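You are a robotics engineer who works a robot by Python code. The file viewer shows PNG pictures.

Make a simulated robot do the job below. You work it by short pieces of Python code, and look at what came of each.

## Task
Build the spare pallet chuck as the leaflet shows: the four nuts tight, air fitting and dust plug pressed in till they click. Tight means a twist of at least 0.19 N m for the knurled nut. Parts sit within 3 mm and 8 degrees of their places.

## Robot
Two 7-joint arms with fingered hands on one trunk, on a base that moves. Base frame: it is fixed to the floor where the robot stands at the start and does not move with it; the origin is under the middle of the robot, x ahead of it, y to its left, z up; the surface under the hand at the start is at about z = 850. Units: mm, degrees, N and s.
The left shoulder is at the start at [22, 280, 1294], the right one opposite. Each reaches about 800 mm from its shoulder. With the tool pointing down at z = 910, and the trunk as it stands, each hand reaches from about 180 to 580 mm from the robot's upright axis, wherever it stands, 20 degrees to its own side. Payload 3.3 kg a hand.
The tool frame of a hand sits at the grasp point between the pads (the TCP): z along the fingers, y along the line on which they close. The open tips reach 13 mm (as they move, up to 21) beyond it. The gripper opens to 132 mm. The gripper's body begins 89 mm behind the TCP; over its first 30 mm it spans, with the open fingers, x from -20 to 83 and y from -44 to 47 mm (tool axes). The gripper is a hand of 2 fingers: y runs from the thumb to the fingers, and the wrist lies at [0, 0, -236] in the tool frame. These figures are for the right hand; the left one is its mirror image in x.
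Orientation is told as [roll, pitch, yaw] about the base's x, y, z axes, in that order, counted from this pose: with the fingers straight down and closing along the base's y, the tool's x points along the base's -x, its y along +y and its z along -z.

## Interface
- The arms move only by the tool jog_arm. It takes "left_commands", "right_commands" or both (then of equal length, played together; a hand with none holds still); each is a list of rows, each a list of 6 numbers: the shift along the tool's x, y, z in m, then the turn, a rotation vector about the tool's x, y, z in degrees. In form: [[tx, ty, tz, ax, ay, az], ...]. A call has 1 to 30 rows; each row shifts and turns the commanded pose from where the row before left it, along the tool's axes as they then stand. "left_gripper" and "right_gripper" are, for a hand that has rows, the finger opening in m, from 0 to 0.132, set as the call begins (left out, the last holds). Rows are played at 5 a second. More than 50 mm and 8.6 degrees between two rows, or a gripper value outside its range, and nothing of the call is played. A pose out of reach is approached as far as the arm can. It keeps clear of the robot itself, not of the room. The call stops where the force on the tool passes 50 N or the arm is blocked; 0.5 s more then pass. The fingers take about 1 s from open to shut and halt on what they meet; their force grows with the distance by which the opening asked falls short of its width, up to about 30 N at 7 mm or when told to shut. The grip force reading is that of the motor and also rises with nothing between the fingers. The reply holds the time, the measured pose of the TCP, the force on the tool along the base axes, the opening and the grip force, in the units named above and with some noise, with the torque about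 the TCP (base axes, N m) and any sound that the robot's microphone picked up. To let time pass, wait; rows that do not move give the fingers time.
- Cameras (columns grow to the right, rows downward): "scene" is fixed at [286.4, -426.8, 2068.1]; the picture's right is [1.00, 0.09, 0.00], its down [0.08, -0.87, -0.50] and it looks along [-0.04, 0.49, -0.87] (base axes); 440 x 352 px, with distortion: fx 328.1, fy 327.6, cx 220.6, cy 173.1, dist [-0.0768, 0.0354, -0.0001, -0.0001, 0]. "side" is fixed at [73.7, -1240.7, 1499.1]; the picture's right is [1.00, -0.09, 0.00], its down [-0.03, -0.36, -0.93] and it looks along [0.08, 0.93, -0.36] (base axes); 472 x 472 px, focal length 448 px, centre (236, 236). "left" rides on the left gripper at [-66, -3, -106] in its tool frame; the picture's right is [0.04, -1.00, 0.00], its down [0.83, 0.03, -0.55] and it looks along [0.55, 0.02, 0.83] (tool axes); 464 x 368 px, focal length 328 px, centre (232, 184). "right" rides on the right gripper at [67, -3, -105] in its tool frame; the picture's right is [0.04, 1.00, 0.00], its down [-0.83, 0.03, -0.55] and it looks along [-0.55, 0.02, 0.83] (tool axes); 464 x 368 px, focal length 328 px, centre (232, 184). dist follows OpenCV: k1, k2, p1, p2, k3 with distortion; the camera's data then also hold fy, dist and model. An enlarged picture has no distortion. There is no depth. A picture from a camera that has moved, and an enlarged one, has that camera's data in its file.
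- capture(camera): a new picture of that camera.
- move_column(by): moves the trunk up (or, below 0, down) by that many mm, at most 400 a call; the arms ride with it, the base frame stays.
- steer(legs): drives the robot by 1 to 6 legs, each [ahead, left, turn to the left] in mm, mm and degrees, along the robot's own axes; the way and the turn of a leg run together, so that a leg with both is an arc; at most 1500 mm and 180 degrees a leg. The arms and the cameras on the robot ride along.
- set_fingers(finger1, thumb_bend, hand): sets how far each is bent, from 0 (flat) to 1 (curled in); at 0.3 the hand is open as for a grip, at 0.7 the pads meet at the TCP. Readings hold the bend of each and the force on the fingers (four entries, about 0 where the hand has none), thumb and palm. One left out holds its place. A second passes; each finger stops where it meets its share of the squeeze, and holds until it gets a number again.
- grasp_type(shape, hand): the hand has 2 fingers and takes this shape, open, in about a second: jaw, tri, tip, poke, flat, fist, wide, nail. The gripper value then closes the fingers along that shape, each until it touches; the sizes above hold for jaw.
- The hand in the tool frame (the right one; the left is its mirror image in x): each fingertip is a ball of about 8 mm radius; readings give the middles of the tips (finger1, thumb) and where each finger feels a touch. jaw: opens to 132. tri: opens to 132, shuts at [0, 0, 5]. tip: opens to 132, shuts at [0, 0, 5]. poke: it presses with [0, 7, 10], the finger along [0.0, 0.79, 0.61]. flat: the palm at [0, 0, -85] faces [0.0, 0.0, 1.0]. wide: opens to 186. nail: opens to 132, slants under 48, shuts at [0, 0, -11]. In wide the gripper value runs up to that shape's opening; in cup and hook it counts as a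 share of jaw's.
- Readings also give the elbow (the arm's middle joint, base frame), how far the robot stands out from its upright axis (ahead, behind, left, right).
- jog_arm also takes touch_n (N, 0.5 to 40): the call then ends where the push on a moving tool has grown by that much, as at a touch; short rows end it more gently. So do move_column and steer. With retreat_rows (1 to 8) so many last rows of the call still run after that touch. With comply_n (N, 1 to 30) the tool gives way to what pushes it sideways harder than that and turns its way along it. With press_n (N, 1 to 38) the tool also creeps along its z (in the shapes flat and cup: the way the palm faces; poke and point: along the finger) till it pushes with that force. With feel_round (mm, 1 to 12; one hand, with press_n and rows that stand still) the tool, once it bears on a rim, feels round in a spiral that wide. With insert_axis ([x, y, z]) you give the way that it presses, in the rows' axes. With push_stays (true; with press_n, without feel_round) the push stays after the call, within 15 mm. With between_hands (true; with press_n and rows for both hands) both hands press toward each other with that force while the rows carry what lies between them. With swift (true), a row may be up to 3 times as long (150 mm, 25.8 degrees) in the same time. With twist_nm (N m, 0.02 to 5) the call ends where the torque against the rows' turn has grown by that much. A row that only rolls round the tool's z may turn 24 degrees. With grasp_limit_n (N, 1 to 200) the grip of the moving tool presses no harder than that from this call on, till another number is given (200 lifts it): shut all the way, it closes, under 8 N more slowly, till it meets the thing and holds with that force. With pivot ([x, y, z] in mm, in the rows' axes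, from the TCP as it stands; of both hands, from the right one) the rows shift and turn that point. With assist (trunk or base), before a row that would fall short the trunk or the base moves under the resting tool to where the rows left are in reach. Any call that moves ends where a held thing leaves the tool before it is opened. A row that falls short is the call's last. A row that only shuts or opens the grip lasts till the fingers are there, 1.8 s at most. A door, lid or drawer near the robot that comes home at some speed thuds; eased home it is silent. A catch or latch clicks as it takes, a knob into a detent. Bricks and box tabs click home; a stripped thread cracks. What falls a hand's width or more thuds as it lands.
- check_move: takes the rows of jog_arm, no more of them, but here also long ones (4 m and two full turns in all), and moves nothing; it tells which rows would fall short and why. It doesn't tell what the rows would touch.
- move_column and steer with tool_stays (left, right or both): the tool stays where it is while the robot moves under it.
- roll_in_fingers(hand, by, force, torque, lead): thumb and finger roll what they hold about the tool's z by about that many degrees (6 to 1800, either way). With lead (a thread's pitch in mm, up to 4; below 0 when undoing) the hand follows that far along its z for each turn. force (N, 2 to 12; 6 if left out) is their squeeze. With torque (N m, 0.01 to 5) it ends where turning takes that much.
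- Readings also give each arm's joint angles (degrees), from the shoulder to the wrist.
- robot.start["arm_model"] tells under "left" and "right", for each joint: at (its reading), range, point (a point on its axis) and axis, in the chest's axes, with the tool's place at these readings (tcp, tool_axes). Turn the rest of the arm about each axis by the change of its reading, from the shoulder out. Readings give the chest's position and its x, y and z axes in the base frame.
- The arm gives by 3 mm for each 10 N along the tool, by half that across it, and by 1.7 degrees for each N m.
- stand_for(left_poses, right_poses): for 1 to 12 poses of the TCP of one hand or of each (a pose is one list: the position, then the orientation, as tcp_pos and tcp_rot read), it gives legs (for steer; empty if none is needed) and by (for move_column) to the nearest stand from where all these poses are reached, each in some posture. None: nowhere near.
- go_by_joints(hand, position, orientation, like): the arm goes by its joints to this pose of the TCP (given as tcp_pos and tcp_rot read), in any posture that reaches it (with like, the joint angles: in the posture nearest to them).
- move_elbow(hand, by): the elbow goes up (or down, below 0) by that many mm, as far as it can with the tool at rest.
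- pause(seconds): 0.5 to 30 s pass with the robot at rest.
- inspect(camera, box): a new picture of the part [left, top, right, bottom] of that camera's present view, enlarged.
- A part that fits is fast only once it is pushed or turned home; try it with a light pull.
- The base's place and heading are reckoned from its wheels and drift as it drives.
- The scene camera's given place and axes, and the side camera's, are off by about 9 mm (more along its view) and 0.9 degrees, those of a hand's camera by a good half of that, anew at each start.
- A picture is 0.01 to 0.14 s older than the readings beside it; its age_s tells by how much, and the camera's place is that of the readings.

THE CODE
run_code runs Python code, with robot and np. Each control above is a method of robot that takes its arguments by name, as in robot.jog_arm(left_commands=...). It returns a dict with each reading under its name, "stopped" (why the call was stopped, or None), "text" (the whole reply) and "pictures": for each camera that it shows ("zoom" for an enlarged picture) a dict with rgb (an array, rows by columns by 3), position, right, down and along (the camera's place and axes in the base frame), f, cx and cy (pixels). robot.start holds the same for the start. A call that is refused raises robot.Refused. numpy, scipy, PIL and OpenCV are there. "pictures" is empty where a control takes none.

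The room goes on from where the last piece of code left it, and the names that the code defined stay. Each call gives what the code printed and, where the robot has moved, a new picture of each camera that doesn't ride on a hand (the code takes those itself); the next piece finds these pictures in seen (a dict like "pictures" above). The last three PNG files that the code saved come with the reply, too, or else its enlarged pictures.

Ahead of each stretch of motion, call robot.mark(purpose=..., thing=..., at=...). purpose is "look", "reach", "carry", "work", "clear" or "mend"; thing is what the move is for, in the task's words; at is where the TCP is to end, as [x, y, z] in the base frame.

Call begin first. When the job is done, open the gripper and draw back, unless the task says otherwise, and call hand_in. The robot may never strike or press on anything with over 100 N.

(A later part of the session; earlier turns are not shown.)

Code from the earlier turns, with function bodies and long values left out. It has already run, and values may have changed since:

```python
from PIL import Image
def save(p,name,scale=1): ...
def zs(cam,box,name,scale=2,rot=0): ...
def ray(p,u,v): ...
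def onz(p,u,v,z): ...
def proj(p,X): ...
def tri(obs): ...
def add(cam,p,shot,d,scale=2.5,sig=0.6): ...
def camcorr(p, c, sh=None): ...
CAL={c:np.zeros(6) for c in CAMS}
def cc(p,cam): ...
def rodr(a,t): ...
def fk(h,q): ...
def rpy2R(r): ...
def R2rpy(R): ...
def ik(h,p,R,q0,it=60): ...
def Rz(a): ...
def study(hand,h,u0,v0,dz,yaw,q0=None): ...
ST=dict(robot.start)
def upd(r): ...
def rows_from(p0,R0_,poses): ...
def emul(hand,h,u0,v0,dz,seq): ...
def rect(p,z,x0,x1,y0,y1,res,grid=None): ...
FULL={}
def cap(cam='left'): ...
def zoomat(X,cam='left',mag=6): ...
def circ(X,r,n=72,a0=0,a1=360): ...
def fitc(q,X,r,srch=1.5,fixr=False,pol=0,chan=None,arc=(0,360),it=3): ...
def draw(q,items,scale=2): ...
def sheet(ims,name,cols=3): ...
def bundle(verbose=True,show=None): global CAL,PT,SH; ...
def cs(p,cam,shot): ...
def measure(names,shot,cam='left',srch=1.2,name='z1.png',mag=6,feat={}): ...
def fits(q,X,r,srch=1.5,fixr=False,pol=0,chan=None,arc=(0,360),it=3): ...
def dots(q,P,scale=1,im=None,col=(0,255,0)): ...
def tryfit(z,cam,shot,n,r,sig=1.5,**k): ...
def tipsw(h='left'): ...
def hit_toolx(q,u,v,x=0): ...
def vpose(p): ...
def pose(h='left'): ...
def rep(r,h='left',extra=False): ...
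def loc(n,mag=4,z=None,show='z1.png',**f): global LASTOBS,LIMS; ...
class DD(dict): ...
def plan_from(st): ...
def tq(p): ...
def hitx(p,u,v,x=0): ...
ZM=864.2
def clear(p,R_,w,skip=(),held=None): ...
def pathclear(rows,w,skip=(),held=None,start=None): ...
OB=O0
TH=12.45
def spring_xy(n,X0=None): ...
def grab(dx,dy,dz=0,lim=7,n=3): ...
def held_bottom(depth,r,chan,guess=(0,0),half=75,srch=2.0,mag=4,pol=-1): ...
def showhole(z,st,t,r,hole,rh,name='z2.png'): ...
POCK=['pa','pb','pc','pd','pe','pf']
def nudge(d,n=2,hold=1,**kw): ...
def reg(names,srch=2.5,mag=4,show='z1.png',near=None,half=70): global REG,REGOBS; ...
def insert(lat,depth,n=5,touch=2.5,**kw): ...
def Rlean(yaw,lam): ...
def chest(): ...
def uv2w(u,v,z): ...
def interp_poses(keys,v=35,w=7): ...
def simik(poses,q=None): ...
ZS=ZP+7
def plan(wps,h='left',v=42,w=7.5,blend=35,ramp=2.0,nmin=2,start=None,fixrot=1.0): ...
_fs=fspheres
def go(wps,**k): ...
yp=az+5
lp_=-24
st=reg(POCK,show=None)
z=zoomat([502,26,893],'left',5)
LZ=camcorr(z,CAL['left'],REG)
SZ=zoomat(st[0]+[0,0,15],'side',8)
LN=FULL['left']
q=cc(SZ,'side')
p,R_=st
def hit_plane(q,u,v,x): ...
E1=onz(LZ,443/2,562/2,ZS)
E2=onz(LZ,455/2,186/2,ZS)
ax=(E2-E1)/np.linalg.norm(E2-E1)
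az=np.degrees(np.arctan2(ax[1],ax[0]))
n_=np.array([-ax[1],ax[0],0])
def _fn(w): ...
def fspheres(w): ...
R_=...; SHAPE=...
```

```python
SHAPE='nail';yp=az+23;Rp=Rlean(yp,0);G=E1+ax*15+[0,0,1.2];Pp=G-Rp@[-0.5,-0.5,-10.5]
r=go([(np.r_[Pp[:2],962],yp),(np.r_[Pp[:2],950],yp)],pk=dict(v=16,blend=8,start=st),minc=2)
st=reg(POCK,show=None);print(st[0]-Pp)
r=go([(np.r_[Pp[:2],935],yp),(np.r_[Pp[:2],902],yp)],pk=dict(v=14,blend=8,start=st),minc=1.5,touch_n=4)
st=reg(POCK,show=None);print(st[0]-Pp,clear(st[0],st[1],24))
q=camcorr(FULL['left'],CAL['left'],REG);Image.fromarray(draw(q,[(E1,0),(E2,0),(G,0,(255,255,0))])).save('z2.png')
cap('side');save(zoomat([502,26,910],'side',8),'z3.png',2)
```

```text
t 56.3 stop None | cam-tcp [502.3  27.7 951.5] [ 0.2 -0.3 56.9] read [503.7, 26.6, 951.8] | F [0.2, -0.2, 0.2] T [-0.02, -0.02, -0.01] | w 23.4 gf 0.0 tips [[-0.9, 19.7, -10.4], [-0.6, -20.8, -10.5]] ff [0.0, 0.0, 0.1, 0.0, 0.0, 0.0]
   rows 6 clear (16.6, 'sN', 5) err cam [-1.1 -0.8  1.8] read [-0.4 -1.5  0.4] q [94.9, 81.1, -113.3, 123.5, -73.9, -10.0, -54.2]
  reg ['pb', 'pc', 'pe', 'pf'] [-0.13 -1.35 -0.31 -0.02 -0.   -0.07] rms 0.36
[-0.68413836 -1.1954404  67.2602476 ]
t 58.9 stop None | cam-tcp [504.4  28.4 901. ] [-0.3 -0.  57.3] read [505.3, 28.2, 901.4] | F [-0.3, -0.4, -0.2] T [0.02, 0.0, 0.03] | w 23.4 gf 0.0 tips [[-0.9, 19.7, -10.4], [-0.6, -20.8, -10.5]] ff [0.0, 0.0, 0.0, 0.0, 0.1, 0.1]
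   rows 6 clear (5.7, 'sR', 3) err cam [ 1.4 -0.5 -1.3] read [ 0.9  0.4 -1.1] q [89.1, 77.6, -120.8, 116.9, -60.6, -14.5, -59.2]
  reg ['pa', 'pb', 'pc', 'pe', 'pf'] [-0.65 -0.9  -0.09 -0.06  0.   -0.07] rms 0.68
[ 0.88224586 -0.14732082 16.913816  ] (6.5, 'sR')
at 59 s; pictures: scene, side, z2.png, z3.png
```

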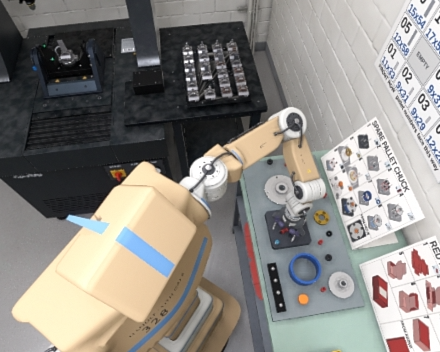

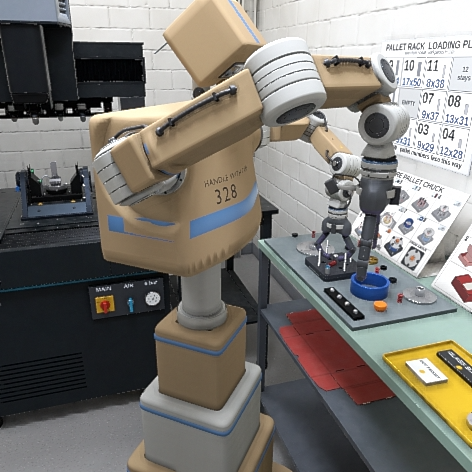

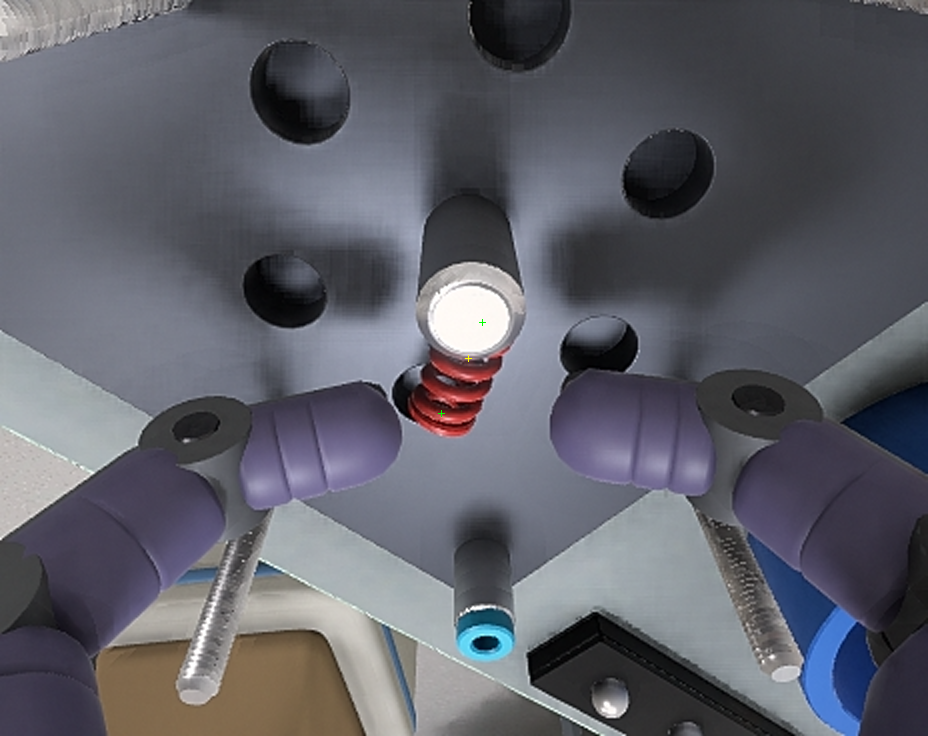

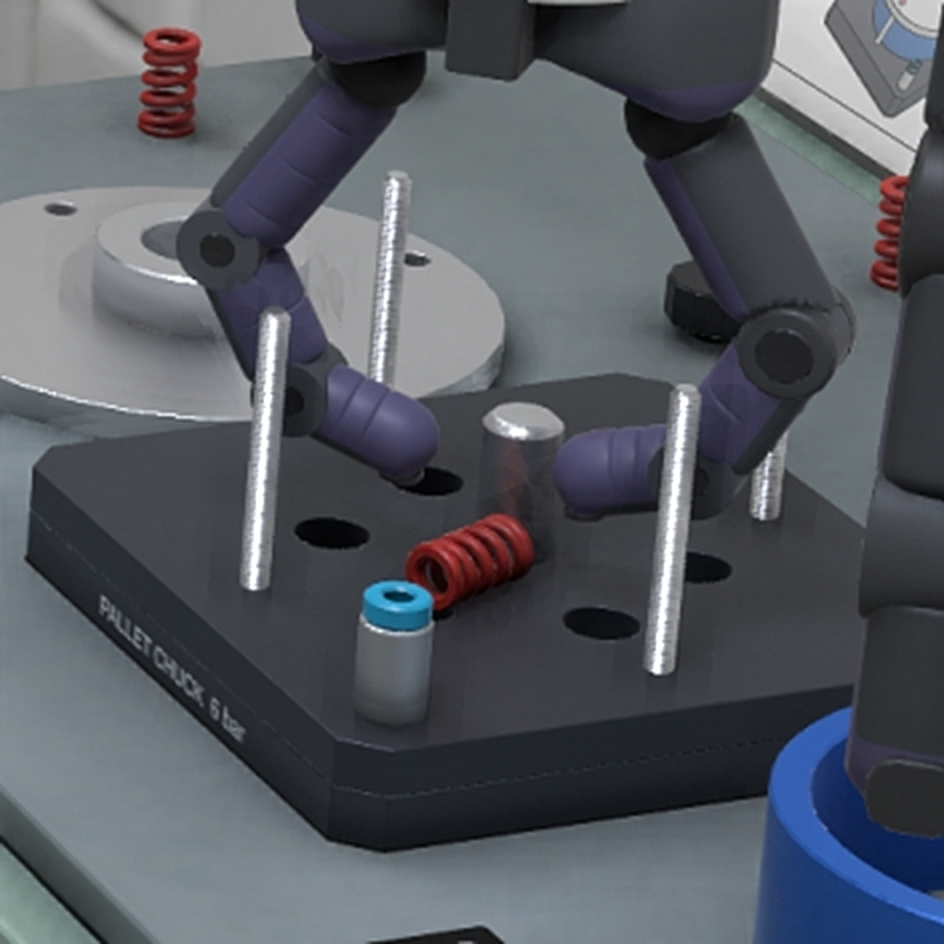

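```python
e=Pp-st[0]
r=nudge([e[0]*0.5,e[1]*0.5,e[2]+3],n=3,hold=0)
r=rep(robot.jog_arm(left_commands=[[0.]*6]*4,press_n=3))
st=reg(['pb','pc','pe','pf'],show=None);print(st[0]-Pp,'tip centres',[(st[0]+st[1]@t_).round(1) for t_ in ST['left_fingertips']])
cap('side');save(zoomat([502,26,900],'side',12),'z1.png',2)
```

```text
t 59.9 stop None | cam-tcp [502.8  27.5 888. ] [-0.2 -0.  57.3] read [504.1, 26.3, 888.9] | F [-0.5, -0.5, 0.3] T [0.01, 0.04, -0.01] | w 23.4 gf 0.0 tips [[-0.9, 19.7, -10.4], [-0.6, -20.8, -10.5]] ff [0.0, 0.0, 0.0, 0.0, 0.0, 0.1]
   cmd [ -0.4   0.1 -13.9] err cam [-1.1 -0.9  0.9] read [-0.8 -2.   1.4] dq [-2.5 -1.3 -0.6 -1.8  3.  -0.7 -0.9]
t 61.0 stop None | cam-tcp [503.7  26.7 885.4] [-0.3  0.1 57.3] read [503.9, 27.9, 886.1] | F [-1.6, 0.3, 0.3] T [0.04, 0.01, -0.01] | w 23.4 gf 0.0 tips [[-0.9, 19.7, -10.4], [-0.6, -20.8, -10.5]] ff [0.1, 0.1, 0.0, 0.0, 0.0, 0.1]
   >> left_mean force: [0.04, -0.23, 0.08]
  reg ['pc', 'pe'] [-0.49  0.05 -0.71  0.    0.   -0.02] rms 0.26
[ 0.45600137 -0.79517627  0.68237607] tip centres [array([487.1,  38.2, 895. ]), array([521. ,  16.1, 895.3])]
at 61 s; pictures: scene, side, z1.png
```

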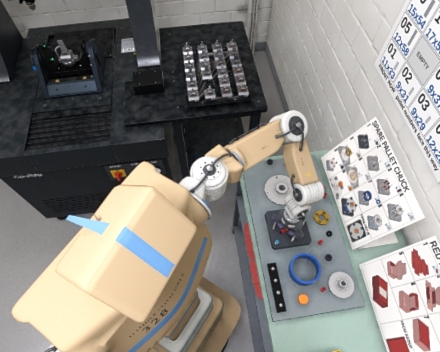

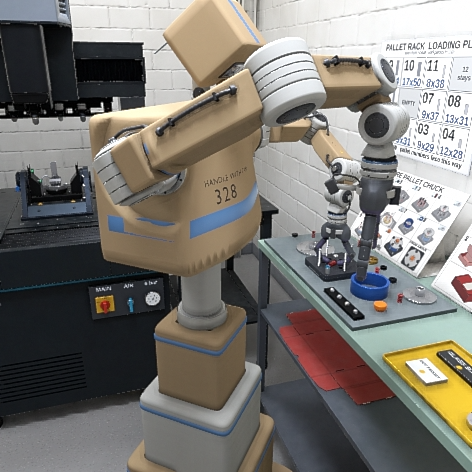

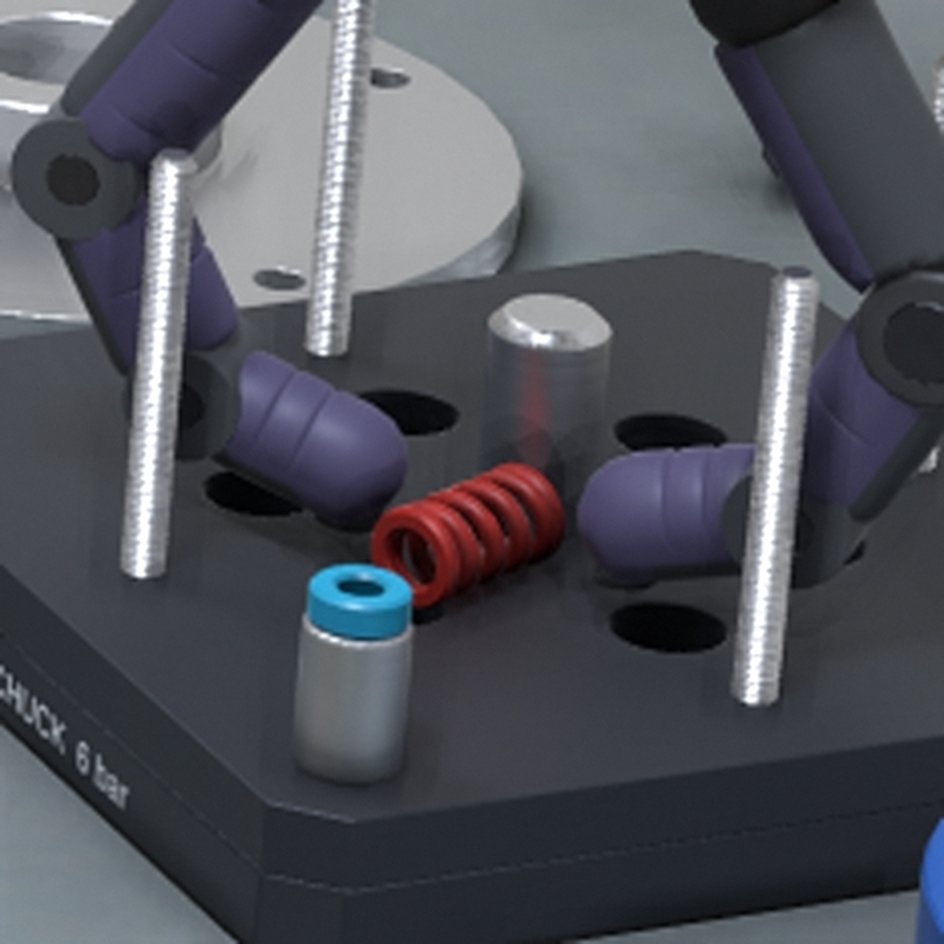

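```python
r=rep(robot.jog_arm(left_commands=[[0.]*6]*8,press_n=3))
st=reg(['pb','pc','pe','pf'],show=None);print(st[0]-Pp,'tip centres',[(st[0]+st[1]@t_).round(1) for t_ in ST['left_fingertips']])
cap('side');save(zoomat([502,26,900],'side',12),'z1.png',2)
```

```text
t 63.0 stop None | cam-tcp [503.5  28.2 880.8] [-0.2 -0.  57.2] read [505.0, 26.2, 880.1] | F [-1.8, -0.3, 2.9] T [0.02, -0.02, 0.02] | w 23.9 gf 0.0 tips [[-0.9, 19.7, -10.4], [-0.6, -20.8, -10.5]] ff [1.5, 0.0, 0.0, 0.0, 0.7, 0.1]
   >> left_mean force: [0.0, -0.26, 0.92]
   >> left_touch: [[-0.5, 17.8, -2.9], [-1.2, -18.3, -3.3]]
  reg ['pb', 'pc'] [-0.01 -1.37 -1.09 -0.01 -0.   -0.07] rms 0.57
[ 0.6666708  -0.71697711 -4.24461513] tip centres [array([487.3,  38.3, 890.1]), array([521.2,  16.1, 890.3])]
at 63 s; pictures: scene, side, z1.png
```

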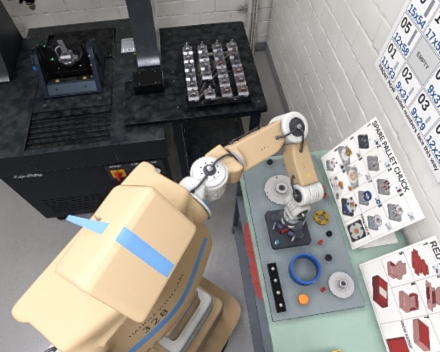

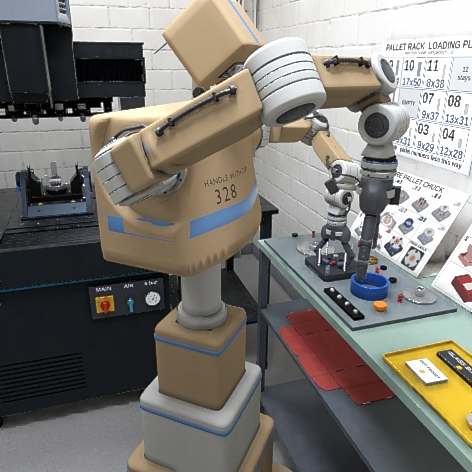

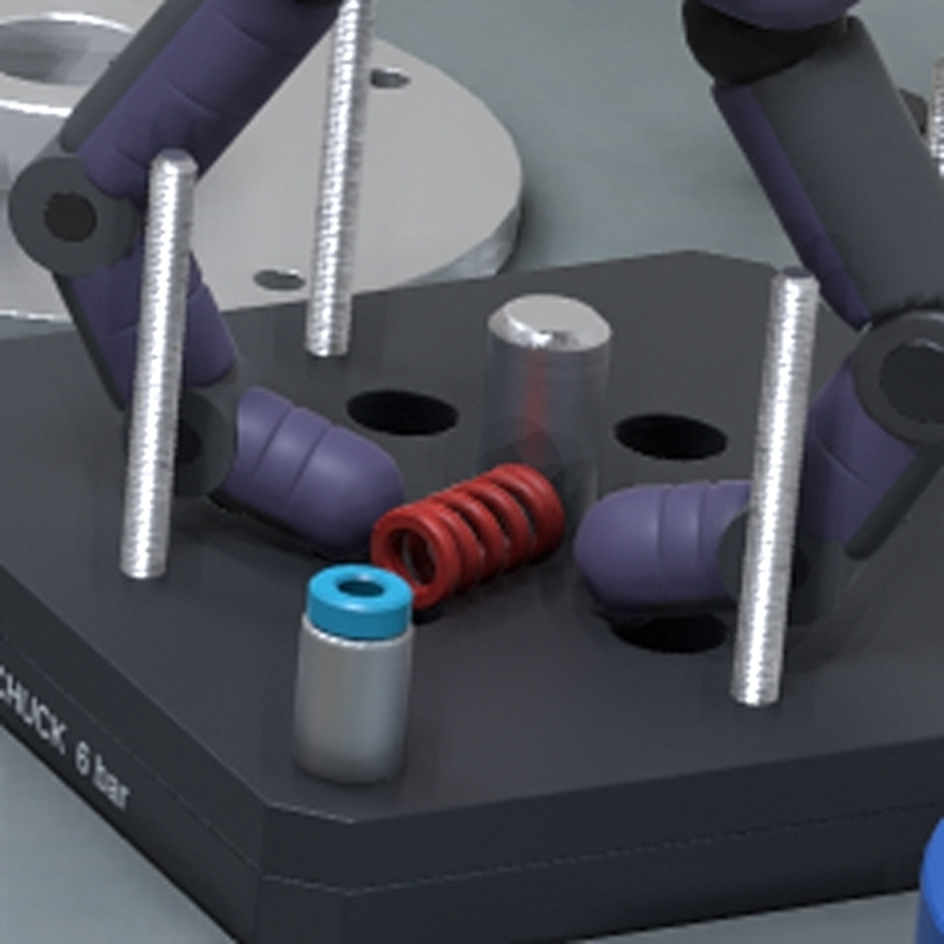

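```python
MP=np.array([-66.,-3,-103.0])
r=rep(robot.jog_arm(left_commands=[[0.]*6]*6,left_gripper=0,grasp_limit_n=5,press_n=3))
cap('side');save(zoomat([502,26,900],'side',12),'z1.png',2);save(zoomat(G,'left',2.5),'z2.png',2)
```

```text
t 64.5 stop None | cam-tcp [502.4  27.1 883.2] [-0.3 -0.  57.3] read [503.5, 27.9, 879.6] | F [-0.4, -0.4, 1.3] T [0.01, 0.03, 0.03] | w 11.4 gf 4.8 tips [[-0.6, 12.8, -11.9], [-0.4, -14.0, -11.8]] ff [4.5, 0.0, 0.0, 0.0, 3.5, 0.0]
   >> left_mean force: [0.0, -0.23, 3.01]
   >> left_touch: [[-0.2, 8.4, -9.5], [-1.5, -8.2, -10.7]]
at 64 s; pictures: scene, side, z1.png, z2.png
```

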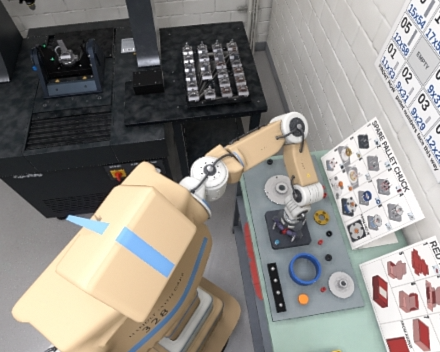

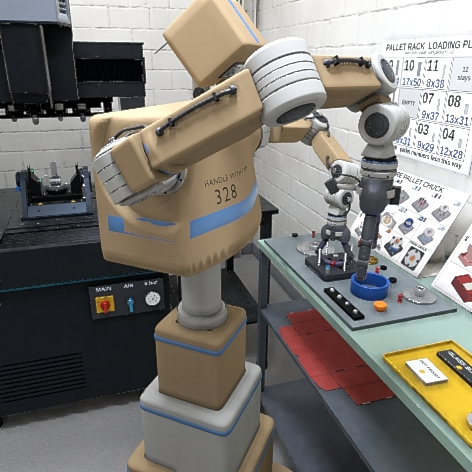

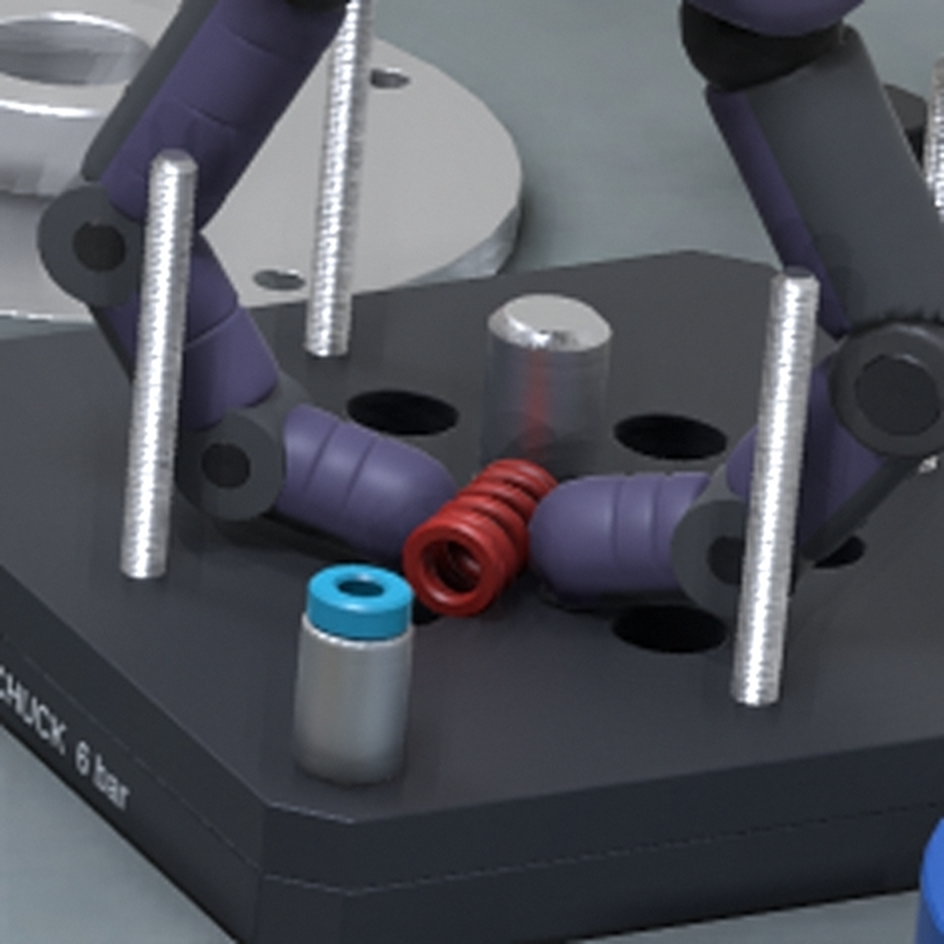

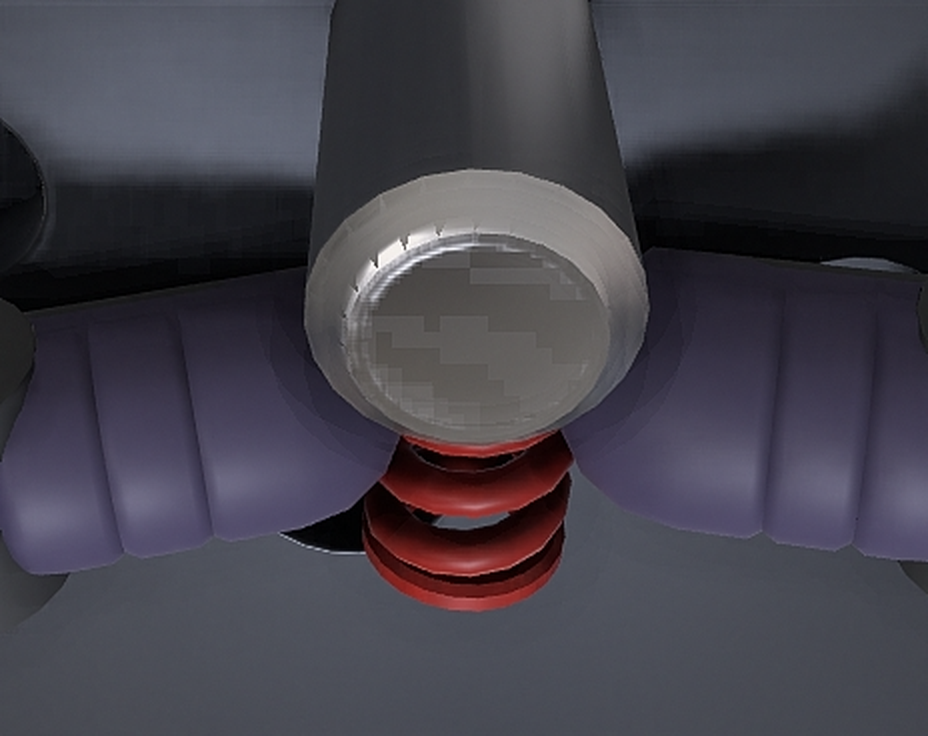

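```python
p,R_=pose()
rows=[[0.0002,0,-0.003,0,0,0],[0.0004,0,-0.006,0,0,0],[0.0003,0,-0.008,0,0,0]]+[[0,0,-0.008,0,0,0]]*2+[[0,0,-0.012,0,0,0]]*3+[[0,0,-0.008,0,0,0],[0,0,-0.004,0,0,0]]
r=rep(robot.jog_arm(left_commands=rows))
p,R_=pose();z=zoomat(p+R_@[0,0,-10],'left',3.5);save(z,'z2.png',2);HZ=tq(z)
cap('side');SZ=zoomat(p+[0,0,10],'side',12);save(SZ,'z3.png',2)
```

```text
t 66.9 stop None | cam-tcp [501.7  27.4 963.2] [-0.3  0.1 57.4] read [503.6, 26.6, 960.5] | F [-0.3, -0.8, -0.1] T [-0.01, -0.02, 0.0] | w 9.5 gf 5.5 tips [[0.9, 12.2, -11.4], [-0.4, -14.0, -11.8]] ff [3.8, 0.1, 0.0, 0.1, 3.8, 0.0]
   >> left_touch: [[1.2, 5.4, -10.2], [-0.9, -6.9, -11.4]]
at 67 s; pictures: scene, side, z2.png, z3.png
```

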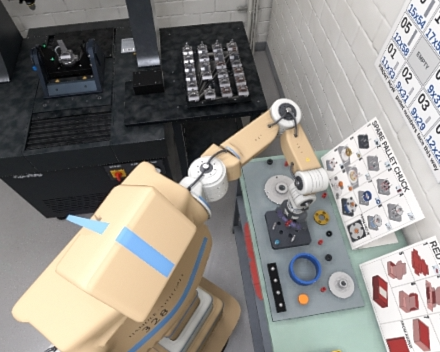

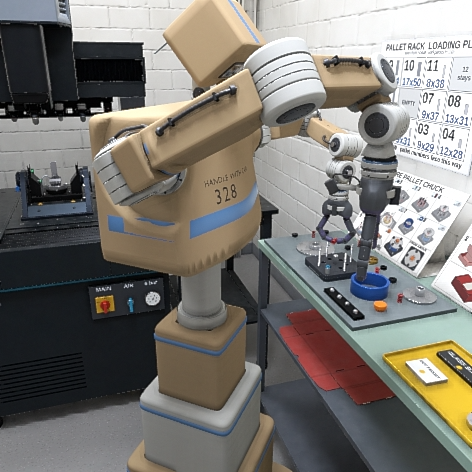

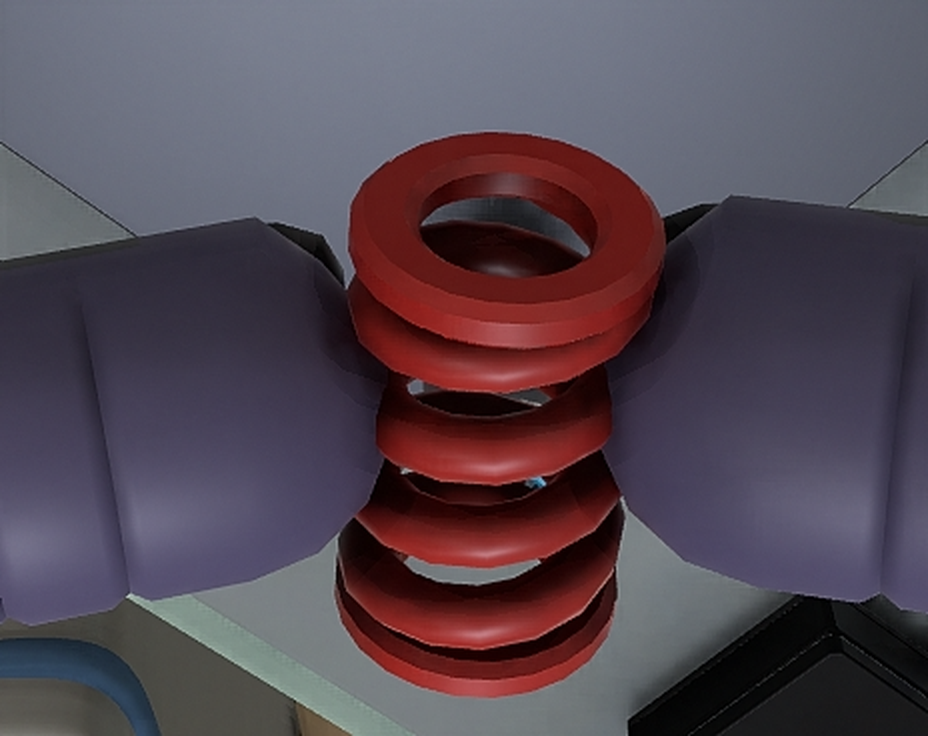

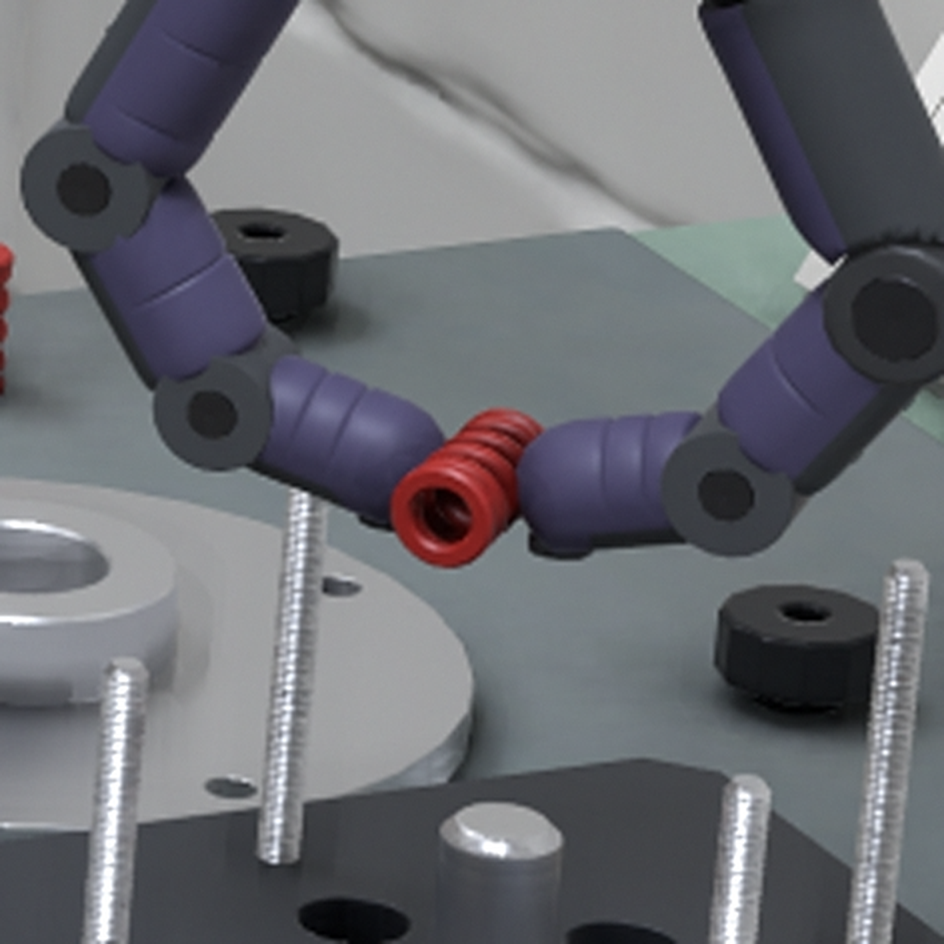

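```python
Tt=onz(HZ,507/2,214/2,-10.7);Bt=onz(HZ,476/2,593/2,-10.7);print('ends in tool',Tt,Bt)
def floorclear(p,R_,w):
    S=fspheres(w);P=np.array(p)+S[:,:3]@R_.T;return round(float((P[:,2]-S[:,3]).min()-ZM),1)
p,R_=pose()
for lam in (76,80):
  for (u,v) in [(650,150),(665,165),(680,165)]:
    for a_ in (-5,5,15):
        yaw=TH+a_;Rf=Rlean(yaw,lam);E=uv2w(u,v,ZM+16.3)-Rf@[0,0,-10.7]
        keys=[(p,R_),(np.r_[E[:2]*.75+.25*p[:2],985],Rlean(yaw+10,25)),(E+[0,0,45],Rf),(E,Rf)]
        o=simik(interp_poses(keys));c=robot.check_move(left_commands=rows_from(p,R_,interp_poses(keys,50,8)))
        print(lam,(u,v),a_,o[:3],clear(E,Rf,22),floorclear(E,Rf,22),c['text'].split('\n')[0][:90])
```

```text
ends in tool [ -9.32328931  -2.09290115 -10.7       ] [ 13.49694081   0.04096058 -10.7       ]
76 (650, 150) -5 (array([  -6.,   58.,  -96.,   42.,   72.,  -34., -151.]), np.float64(0.0), (6, 5)) (4.7, 'covh') 7.5 every row is in reach
76 (650, 150) 5 (array([   2.,   61., -102.,   55.,   71.,  -48., -155.]), np.float64(0.0), (3, 7)) (-2.5, 'covh') 7.5 every row is in reach
76 (650, 150) 15 (array([  13.,   62., -112.,   63.,   67.,  -62., -154.]), np.float64(0.0), (1, 7)) (-6.9, 'covh') 7.5 every row is in reach
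76 (665, 165) -5 (array([  -5.,   56.,  -97.,   32.,   67.,  -32., -142.]), np.float64(0.0), (6, 5)) (-3.3, 'n3') 7.5 every row is in reach
76 (665, 165) 5 (array([   2.,   61., -102.,   50.,   66.,  -46., -148.]), np.float64(0.0), (5, 5)) (-1.6, 'n3') 7.5 every row is in reach
76 (665, 165) 15 (array([  12.,   63., -109.,   60.,   60.,  -59., -147.]), np.float64(0.0), (4, 5)) (-6.5, 'covh') 7.5 every row is in reach
76 (680, 165) -5 (array([  -3.,   55.,  -98.,   28.,   64.,  -31., -138.]), np.float64(0.0), (6, 5)) (-1.6, 'n3') 7.5 every row is in reach
76 (680, 165) 5 (array([   4.,   61., -103.,   47.,   62.,  -45., -145.]), np.float64(0.0), (5, 5)) (-1.9, 'n3') 7.5 every row is in reach
76 (680, 165) 15 (array([  13.,   63., -107.,   58.,   55.,  -57., -144.]), np.float64(0.0), (5, 5)) (-6.0, 'covh') 7.5 every row is in reach
80 (650, 150) -5 (array([  -6.,   51.,  -96.,   29.,   72.,  -35., -145.]), np.float64(0.0), (4, 5)) (-2.8, 'cov') -2.6 every row is in reach
80 (650, 150) 5 (array([   1.,   56., -103.,   46.,   73.,  -50., -153.]), np.float64(0.0), (1, 7)) (-8.9, 'covh') -2.6 every row is in reach
80 (650, 150) 15 (array([  12.,   57., -114.,   56.,   69.,  -66., -152.]), np.float64(1.5), (0, 7)) (-17.0, 'covh') -2.6 every row is in reach
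80 (665, 165) -5 (array([  -5.,   47., -102.,   15.,   64.,  -36., -130.]), np.float64(0.0), (6, 5)) (-5.1, 'n3') -2.6 every row is in reach
80 (665, 165) 5 (array([   2.,   56., -104.,   41.,   66.,  -48., -145.]), np.float64(0.0), (5, 5)) (-3.0, 'n3') -2.6 every row is in reach
80 (665, 165) 15 (array([  11.,   58., -111.,   52.,   62.,  -62., -145.]), np.float64(0.0), (4, 5)) (-16.5, 'covh') -2.6 every row is in reach
80 (680, 165) -5 (array([  -1.,   48., -115.,   12.,   58.,  -43., -120.]), np.float64(0.0), (6, 5)) (-5.5, 'sp6') -2.6 every row is in reach
80 (680, 165) 5 (array([   3.,   55., -104.,   38.,   62.,  -47., -141.]), np.float64(0.0), (5, 5)) (-8.1, 'cov') -2.6 every row is in reach
80 (680, 165) 15 (array([  12.,   59., -110.,   50.,   57.,  -60., -142.]), np.float64(0.0), (5, 5)) (-16.2, 'covh') -2.6 every row is in reach
at 67 s; pictures: scene, side
```

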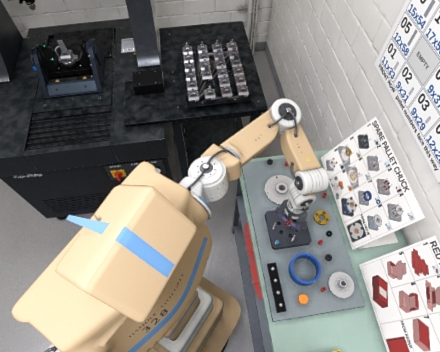

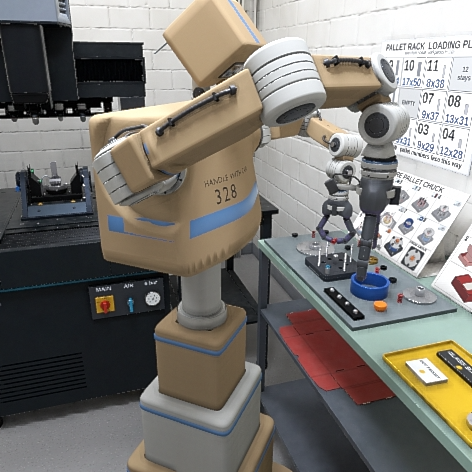

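```python
_f2=fspheres
def fspheres(w): return np.vstack([_f2(w),[[27,0,-112,10],[27,0,-128,10]]])
out=[]
for lam in (72,74):
  for u in (630,640,650,660,675):
   for v in (135,143,150,158):
    for a_ in (-14,-10,-6,-2):
        yaw=TH+a_;Rf=Rlean(yaw,lam);E=uv2w(u,v,ZM+15.5)-Rf@[0,0,-10.7]
        out.append((clear(E,Rf,20),lam,u,v,a_,floorclear(E,Rf,20)))
for L in(72,74):
  for o in sorted([o for o in out if o[1]==L],reverse=True)[:6]:
    _,lam,u,v,a_,_2=o;yaw=TH+a_;Rf=Rlean(yaw,lam);E=uv2w(u,v,ZM+15.5)-Rf@[0,0,-10.7]
    keys=[(p,R_),(np.r_[E[:2]*.75+.25*p[:2],985],Rlean(yaw+10,25)),(E+[0,0,45],Rf),(E,Rf)]
    s_=simik(interp_poses(keys));c=robot.check_move(left_commands=rows_from(p,R_,interp_poses(keys,50,8)))
    print(o,s_[:3],c['text'].split('\n')[0][:90])
```

```text
((9.0, 'n3'), 72, 675, 143, -14, 7.1) (array([  -5.,   56.,  -94.,   28.,   67.,  -18., -141.]), np.float64(0.0), (6, 5)) every row is in reach
((5.2, 'cov'), 72, 675, 143, -10, 7.1) (array([  -3.,   60.,  -96.,   39.,   66.,  -25., -146.]), np.float64(0.0), (6, 5)) every row is in reach
((4.9, 'cov'), 72, 660, 143, -14, 7.1) (array([  -7.,   58.,  -93.,   34.,   70.,  -20., -145.]), np.float64(0.0), (6, 5)) every row is in reach
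((4.8, 'n2'), 72, 675, 135, -14, 7.1) (array([  -4.,   58.,  -95.,   33.,   67.,  -20., -144.]), np.float64(0.0), (6, 5)) every row is in reach
((4.7, 'n3'), 72, 675, 150, -14, 7.1) (array([  -6.,   54.,  -93.,   22.,   66.,  -16., -138.]), np.float64(0.0), (6, 5)) every row is in reach
((3.9, 'n3'), 72, 675, 150, -6, 7.1) (array([  -1.,   62.,  -97.,   44.,   65.,  -30., -147.]), np.float64(0.0), (6, 5)) every row is in reach
((6.7, 'sp6'), 74, 675, 143, -14, 7.0) (array([  -6.,   50.,  -92.,   14.,   66.,  -16., -135.]), np.float64(0.0), (6, 5)) every row is in reach
((2.8, 'n3'), 74, 675, 150, -10, 7.0) (array([  -4.,   56.,  -96.,   29.,   66.,  -25., -141.]), np.float64(0.0), (6, 5)) every row is in reach
((2.2, 'cov'), 74, 675, 135, -14, 7.0) (array([  -5.,   54.,  -94.,   24.,   68.,  -19., -141.]), np.float64(0.0), (6, 5)) every row is in reach
((2.1, 'cov'), 74, 675, 143, -10, 7.0) (array([  -3.,   57.,  -96.,   33.,   67.,  -26., -144.]), np.float64(0.0), (6, 5)) every row is in reach
((1.9, 'sp6'), 74, 675, 150, -14, 7.0) (array([  -5.,   48., -112.,    6.,   62.,  -30., -119.]), np.float64(0.0), (4, 4)) every row is in reach
((1.8, 'cov'), 74, 660, 143, -14, 7.0) (array([  -8.,   54.,  -92.,   25.,   70.,  -20., -142.]), np.float64(0.0), (6, 5)) every row is in reach
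at 67 s; pictures: scene, side
```

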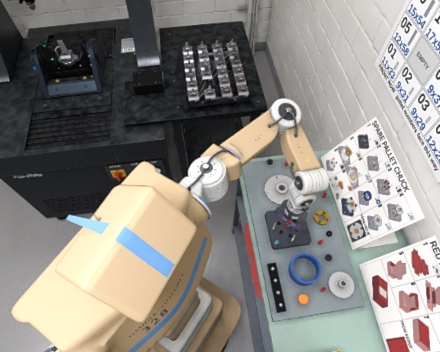

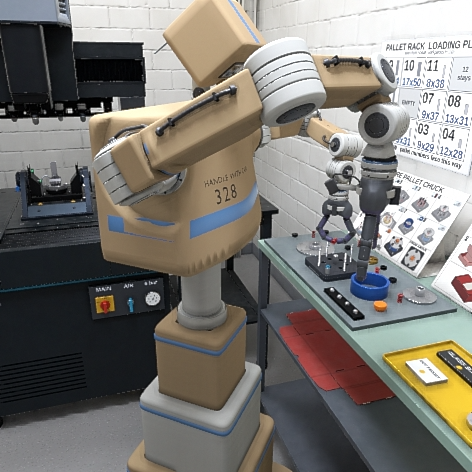

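```python
p,R_=pose();bx,by,bh=ST['robot x, y, heading']
def emu(keys,d,turn):
    """poses as seen from the present stand if the base had moved by d (base frame) and turned"""
    B=np.array([bx,by,0]);Rb=Rz(turn)
    return [(B+Rb.T@(P-B-np.r_[d,0]),Rb.T@Rr) for P,Rr in keys]
for back,turn in [(180,0),(220,0),(0,35),(0,45)]:
  d=uv2w(-back,0,0)[:2]
  for (u,v) in [(420,60),(420,130),(425,190)]:
    for a_ in (-10,0,12):
        yaw=TH+a_;Rf=Rlean(yaw,84);E=uv2w(u,v,ZM+15)-Rf@[0,0,-10.7]
        keys=[(p,R_)]+emu([(E+[0,0,110],Rlean(yaw+15,30)),(E+[0,0,45],Rf),(E,Rf)],d,turn)
        s_=simik(interp_poses(keys));c=robot.check_move(left_commands=rows_from(p,R_,interp_poses(keys,50,8)))
        if s_[1]<1 or 'every' in c['text']: print(back,turn,(u,v),a_,s_[:3],clear(E,Rf,20),c['text'].split('\n')[0][:70])
```

```text
180 0 (425, 190) 0 (array([ -13.,   41.,  -98.,   12.,   71.,  -44., -134.]), np.float64(9.8), (0, 5)) (44.3, 'cov') every row is in reach
220 0 (420, 130) -10 (array([  -6.,   42., -116.,    8.,   67.,  -48., -127.]), np.float64(0.0), (1, 5)) (37.1, 'cov') left hand would fall short: row 15 (row 15: the arm can't take that po
220 0 (425, 190) -10 (array([  -5.,   44., -147.,    4.,   29.,  -69.,  -78.]), np.float64(3.7), (0, 3)) (51.4, 'cov') every row is in reach
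220 0 (425, 190) 0 (array([  -5.,   46., -116.,   13.,   58.,  -55., -119.]), np.float64(0.0), (5, 5)) (44.3, 'cov') every row is in reach
220 0 (425, 190) 12 (array([   1.,   52., -107.,   37.,   65.,  -59., -140.]), np.float64(0.0), (4, 5)) (36.1, 'cov') every row is in reach
0 45 (420, 60) 12 (array([  54.,    8., -147.,   71.,  -65., -107.,  -50.]), np.float64(0.9), (0, 5)) (8.1, 'plate') left hand would fall short: row 13, 14, 15, 16, 17 (row 13: joint 3, 5
at 67 s; pictures: scene, side
```

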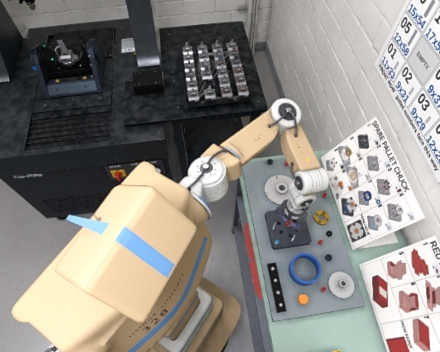

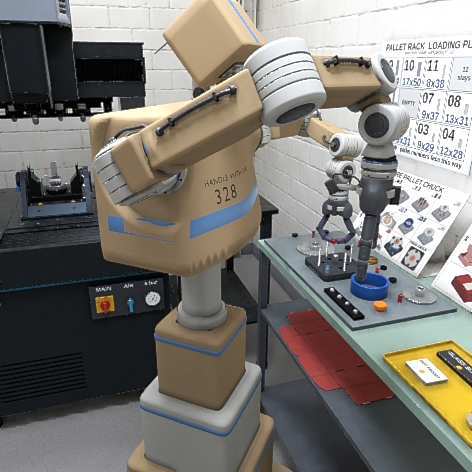

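```python
def emu(keys,d,dz):
    return [(P-np.r_[d,dz],Rr) for P,Rr in keys]
for back,dz in [(100,-200),(150,-120),(150,-200),(200,-120),(200,-200)]:
  d=uv2w(-back,0,0)[:2]
  for (u,v) in [(420,70),(420,130),(425,190)]:
    for a_ in (-12,0,12):
        yaw=TH+a_;Rf=Rlean(yaw,86);E=uv2w(u,v,ZM+15)-Rf@[0,0,-10.7]
        keys=[(p,R_)]+emu([(E+[0,0,110],Rlean(yaw+15,45)),(E+[0,0,45],Rf),(E,Rf)],d,dz)
        s_=simik(interp_poses(keys));c=robot.check_move(left_commands=rows_from(p,R_,interp_poses(keys,50,8)))
        if s_[1]<1 and 'every' in c['text']: print(back,dz,(u,v),a_,s_[:3],clear(E,Rf,20))
```

```text
at 67 s; pictures: scene, side
```

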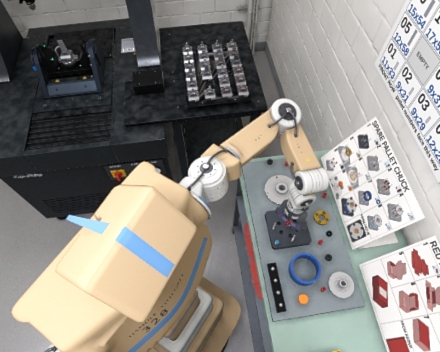

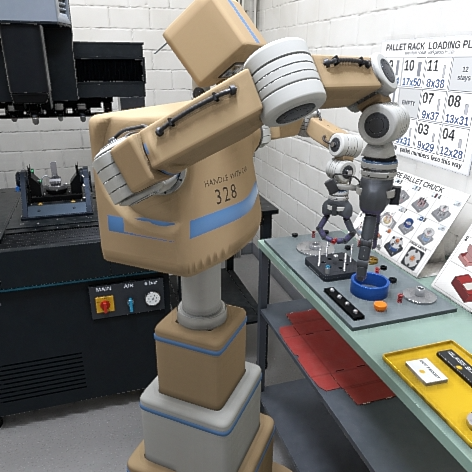

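```python
for back,dz in [(200,-60),(250,-60),(250,-120),(300,-120),(300,-180)]:
  d=uv2w(-back,0,0)[:2]
  for (u,v) in [(420,130),(425,190)]:
    for a_ in (0,12,24):
        yaw=TH+a_;Rf=Rlean(yaw,85);E=uv2w(u,v,ZM+15)-Rf@[0,0,-10.7]
        keys=[(p,R_)]+emu([(E+[0,0,75],Rlean(yaw+10,50)),(E+[0,0,35],Rf),(E,Rf)],d,dz)
        s_=simik(interp_poses(keys));c=robot.check_move(left_commands=rows_from(p,R_,interp_poses(keys,50,8)))
        print(back,dz,(u,v),a_,s_[:3],c['text'].split('\n')[0][:80])
```

```text
200 -60 (420, 130) 0 (array([ -17.,   60.,  -75.,   65.,   84.,  -33., -172.]), np.float64(65.4), (0, 7)) left hand would fall short: row 11, 12, 13, 14 (row 11: joint 7 at its end (1 is
200 -60 (420, 130) 12 (array([  17.,   55., -138.,   61.,   84.,  -78., -172.]), np.float64(138.1), (0, 5)) left hand would fall short: row 10, 11, 12, 13 (row 10: joint 7 at its end (1 is
200 -60 (420, 130) 24 (array([ -66.,  116.,    1.,  109.,    1., -111.,  -77.]), np.float64(284.7), (0, 5)) left hand would fall short: row 3, 4, 5, 6, 10, 11, 12, 13 (row 3: joint 3, 5 at
200 -60 (425, 190) 0 (array([ -25.,   58.,  -66.,   50.,   83.,  -27., -165.]), np.float64(23.8), (0, 5)) every row is in reach
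200 -60 (425, 190) 12 (array([ -15.,   61.,  -80.,   61.,   84.,  -48., -172.]), np.float64(51.7), (0, 5)) left hand would fall short: row 11, 12 (row 11: joint 5 at its end (1 is at the 
200 -60 (425, 190) 24 (array([  48.,   63., -141.,   82.,  -44.,  -96.,  -47.]), np.float64(446.1), (0, 5)) left hand would fall short: row 11, 12 (row 11: joint 5, 7 at its end (1 is at t
250 -60 (420, 130) 0 (array([  -4.,   62.,  -88.,   57.,   82.,  -39., -169.]), np.float64(12.0), (0, 7)) left hand would fall short: row 12, 13 (row 12: joint 3, 5 at its end (1 is at t
250 -60 (420, 130) 12 (array([  14.,   62., -111.,   63.,   84.,  -62., -172.]), np.float64(42.3), (0, 7)) left hand would fall short: row 11, 12 (row 11: joint 3, 5, 7 at its end (1 is a
250 -60 (420, 130) 24 (array([  55.,   59., -138.,   80.,  -43.,  -93.,  -58.]), np.float64(619.1), (0, 5)) left hand would fall short: row 12 (row 12: joint 3, 5, 7 at its end (1 is at th
250 -60 (425, 190) 0 (array([  -8.,   60.,  -90.,   39.,   75.,  -38., -148.]), np.float64(0.0), (4, 5)) every row is in reach
250 -60 (425, 190) 12 (array([   1.,   64.,  -98.,   55.,   74.,  -54., -157.]), np.float64(0.0), (3, 5)) every row is in reach
250 -60 (425, 190) 24 (array([  18.,   66., -114.,   64.,   68.,  -72., -154.]), np.float64(0.0), (0, 5)) every row is in reach
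250 -120 (420, 130) 0 (array([ -12.,   74.,  -79.,   78.,   84.,  -38., -172.]), np.float64(43.3), (0, 5)) left hand would fall short: row 3, 4, 5, 6, 7, 8, 11, 12, 13, 14 (row 3: joint 5
250 -120 (420, 130) 12 (array([   5.,   72.,  -95.,   83.,   84.,  -55., -172.]), np.float64(68.7), (0, 5)) left hand would fall short: row 3, 4, 5, 6, 7, 10, 11, 12, 13 (row 3: joint 3, 5
250 -120 (420, 130) 24 (array([-66., 115.,  -3., 104.,  -4., -98., -86.]), np.float64(157.4), (0, 5)) left hand would fall short: row 3, 4, 5, 6, 7, 10, 11, 12 (row 3: joint 3, 5 at 
250 -120 (425, 190) 0 (array([ -18.,   74.,  -78.,   64.,   83.,  -37., -162.]), np.float64(17.7), (0, 5)) left hand would fall short: row 13 (row 13: joint 3, 5 at its end (1 is at the s
250 -120 (425, 190) 12 (array([ -11.,   76.,  -80.,   74.,   83.,  -50., -172.]), np.float64(13.4), (0, 5)) left hand would fall short: row 2, 3, 4, 5, 6, 7, 8, 12, 13 (row 2: joint 3, 5 a
250 -120 (425, 190) 24 (array([-66., 116., -13.,  98.,  -4., -92., -74.]), np.float64(160.2), (0, 5)) left hand would fall short: row 3, 4, 5, 6, 7, 8, 12, 13 (row 3: joint 3, 5 at i
300 -120 (420, 130) 0 (array([  -3.,   75.,  -81.,   70.,   74.,  -37., -170.]), np.float64(0.7), (0, 5)) every row is in reach
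300 -120 (420, 130) 12 (array([  17.,   75., -100.,   76.,   76.,  -55., -172.]), np.float64(18.6), (0, 5)) left hand would fall short: row 3, 4, 5, 6 (row 3: joint 3, 5 at its end (1 is a
300 -120 (420, 130) 24 (array([  45.,   71., -131.,   79.,   71.,  -77., -168.]), np.float64(42.6), (0, 5)) left hand would fall short: row 3, 4, 5 (row 3: joint 3, 5 at its end (1 is at t
300 -120 (425, 190) 0 (array([  -6.,   74.,  -84.,   54.,   70.,  -34., -152.]), np.float64(0.0), (2, 5)) every row is in reach
300 -120 (425, 190) 12 (array([  -1.,   76.,  -83.,   67.,   67.,  -48., -160.]), np.float64(4.7), (0, 5)) left hand would fall short: row 3, 4, 5, 6, 7, 12, 13, 14 (row 3: joint 3, 5 at 
300 -120 (425, 190) 24 (array([  11.,   76.,  -89.,   73.,   61.,  -62., -163.]), np.float64(24.7), (0, 5)) left hand would fall short: row 3, 4, 5, 6 (row 3: joint 3, 5 at its end (1 is a
300 -180 (420, 130) 0 (array([ -10.,   87.,  -75.,   85.,   77.,  -39., -172.]), np.float64(30.8), (0, 5)) left hand would fall short: row 2, 3, 4, 5, 6, 7, 8, 12, 13 (row 2: joint 3, 5 a
300 -180 (420, 130) 12 (array([ -11.,   85.,  -65.,   92.,   77.,  -52., -172.]), np.float64(64.7), (0, 5)) left hand would fall short: row 3, 4, 5, 6, 7, 8, 12, 13 (row 3: joint 3, 5 at i
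300 -180 (420, 130) 24 (array([-66., 115., -14., 101.,   2., -87., -99.]), np.float64(110.0), (0, 5)) left hand would fall short: row 3, 4, 5, 6, 7, 8, 11, 12, 13 (row 3: joint 3, 5 
300 -180 (425, 190) 0 (array([ -12.,   87.,  -82.,   72.,   75.,  -37., -156.]), np.float64(13.3), (0, 5)) left hand would fall short: row 2, 3, 4, 5, 6, 7, 8, 9, 13, 14 (row 2: joint 5 a
300 -180 (425, 190) 12 (array([ -17.,   88.,  -68.,   82.,   70.,  -50., -164.]), np.float64(35.0), (0, 5)) left hand would fall short: row 2, 3, 4, 5, 6, 7, 8, 9, 13, 14 (row 2: joint 3, 
300 -180 (425, 190) 24 (array([ -66.,  114.,  -26.,   93.,   27.,  -80., -109.]), np.float64(68.5), (0, 5)) left hand would fall short: row 3, 4, 5, 6, 7, 8, 9, 13, 14 (row 3: joint 3, 5 a
at 67 s; pictures: scene, side
```

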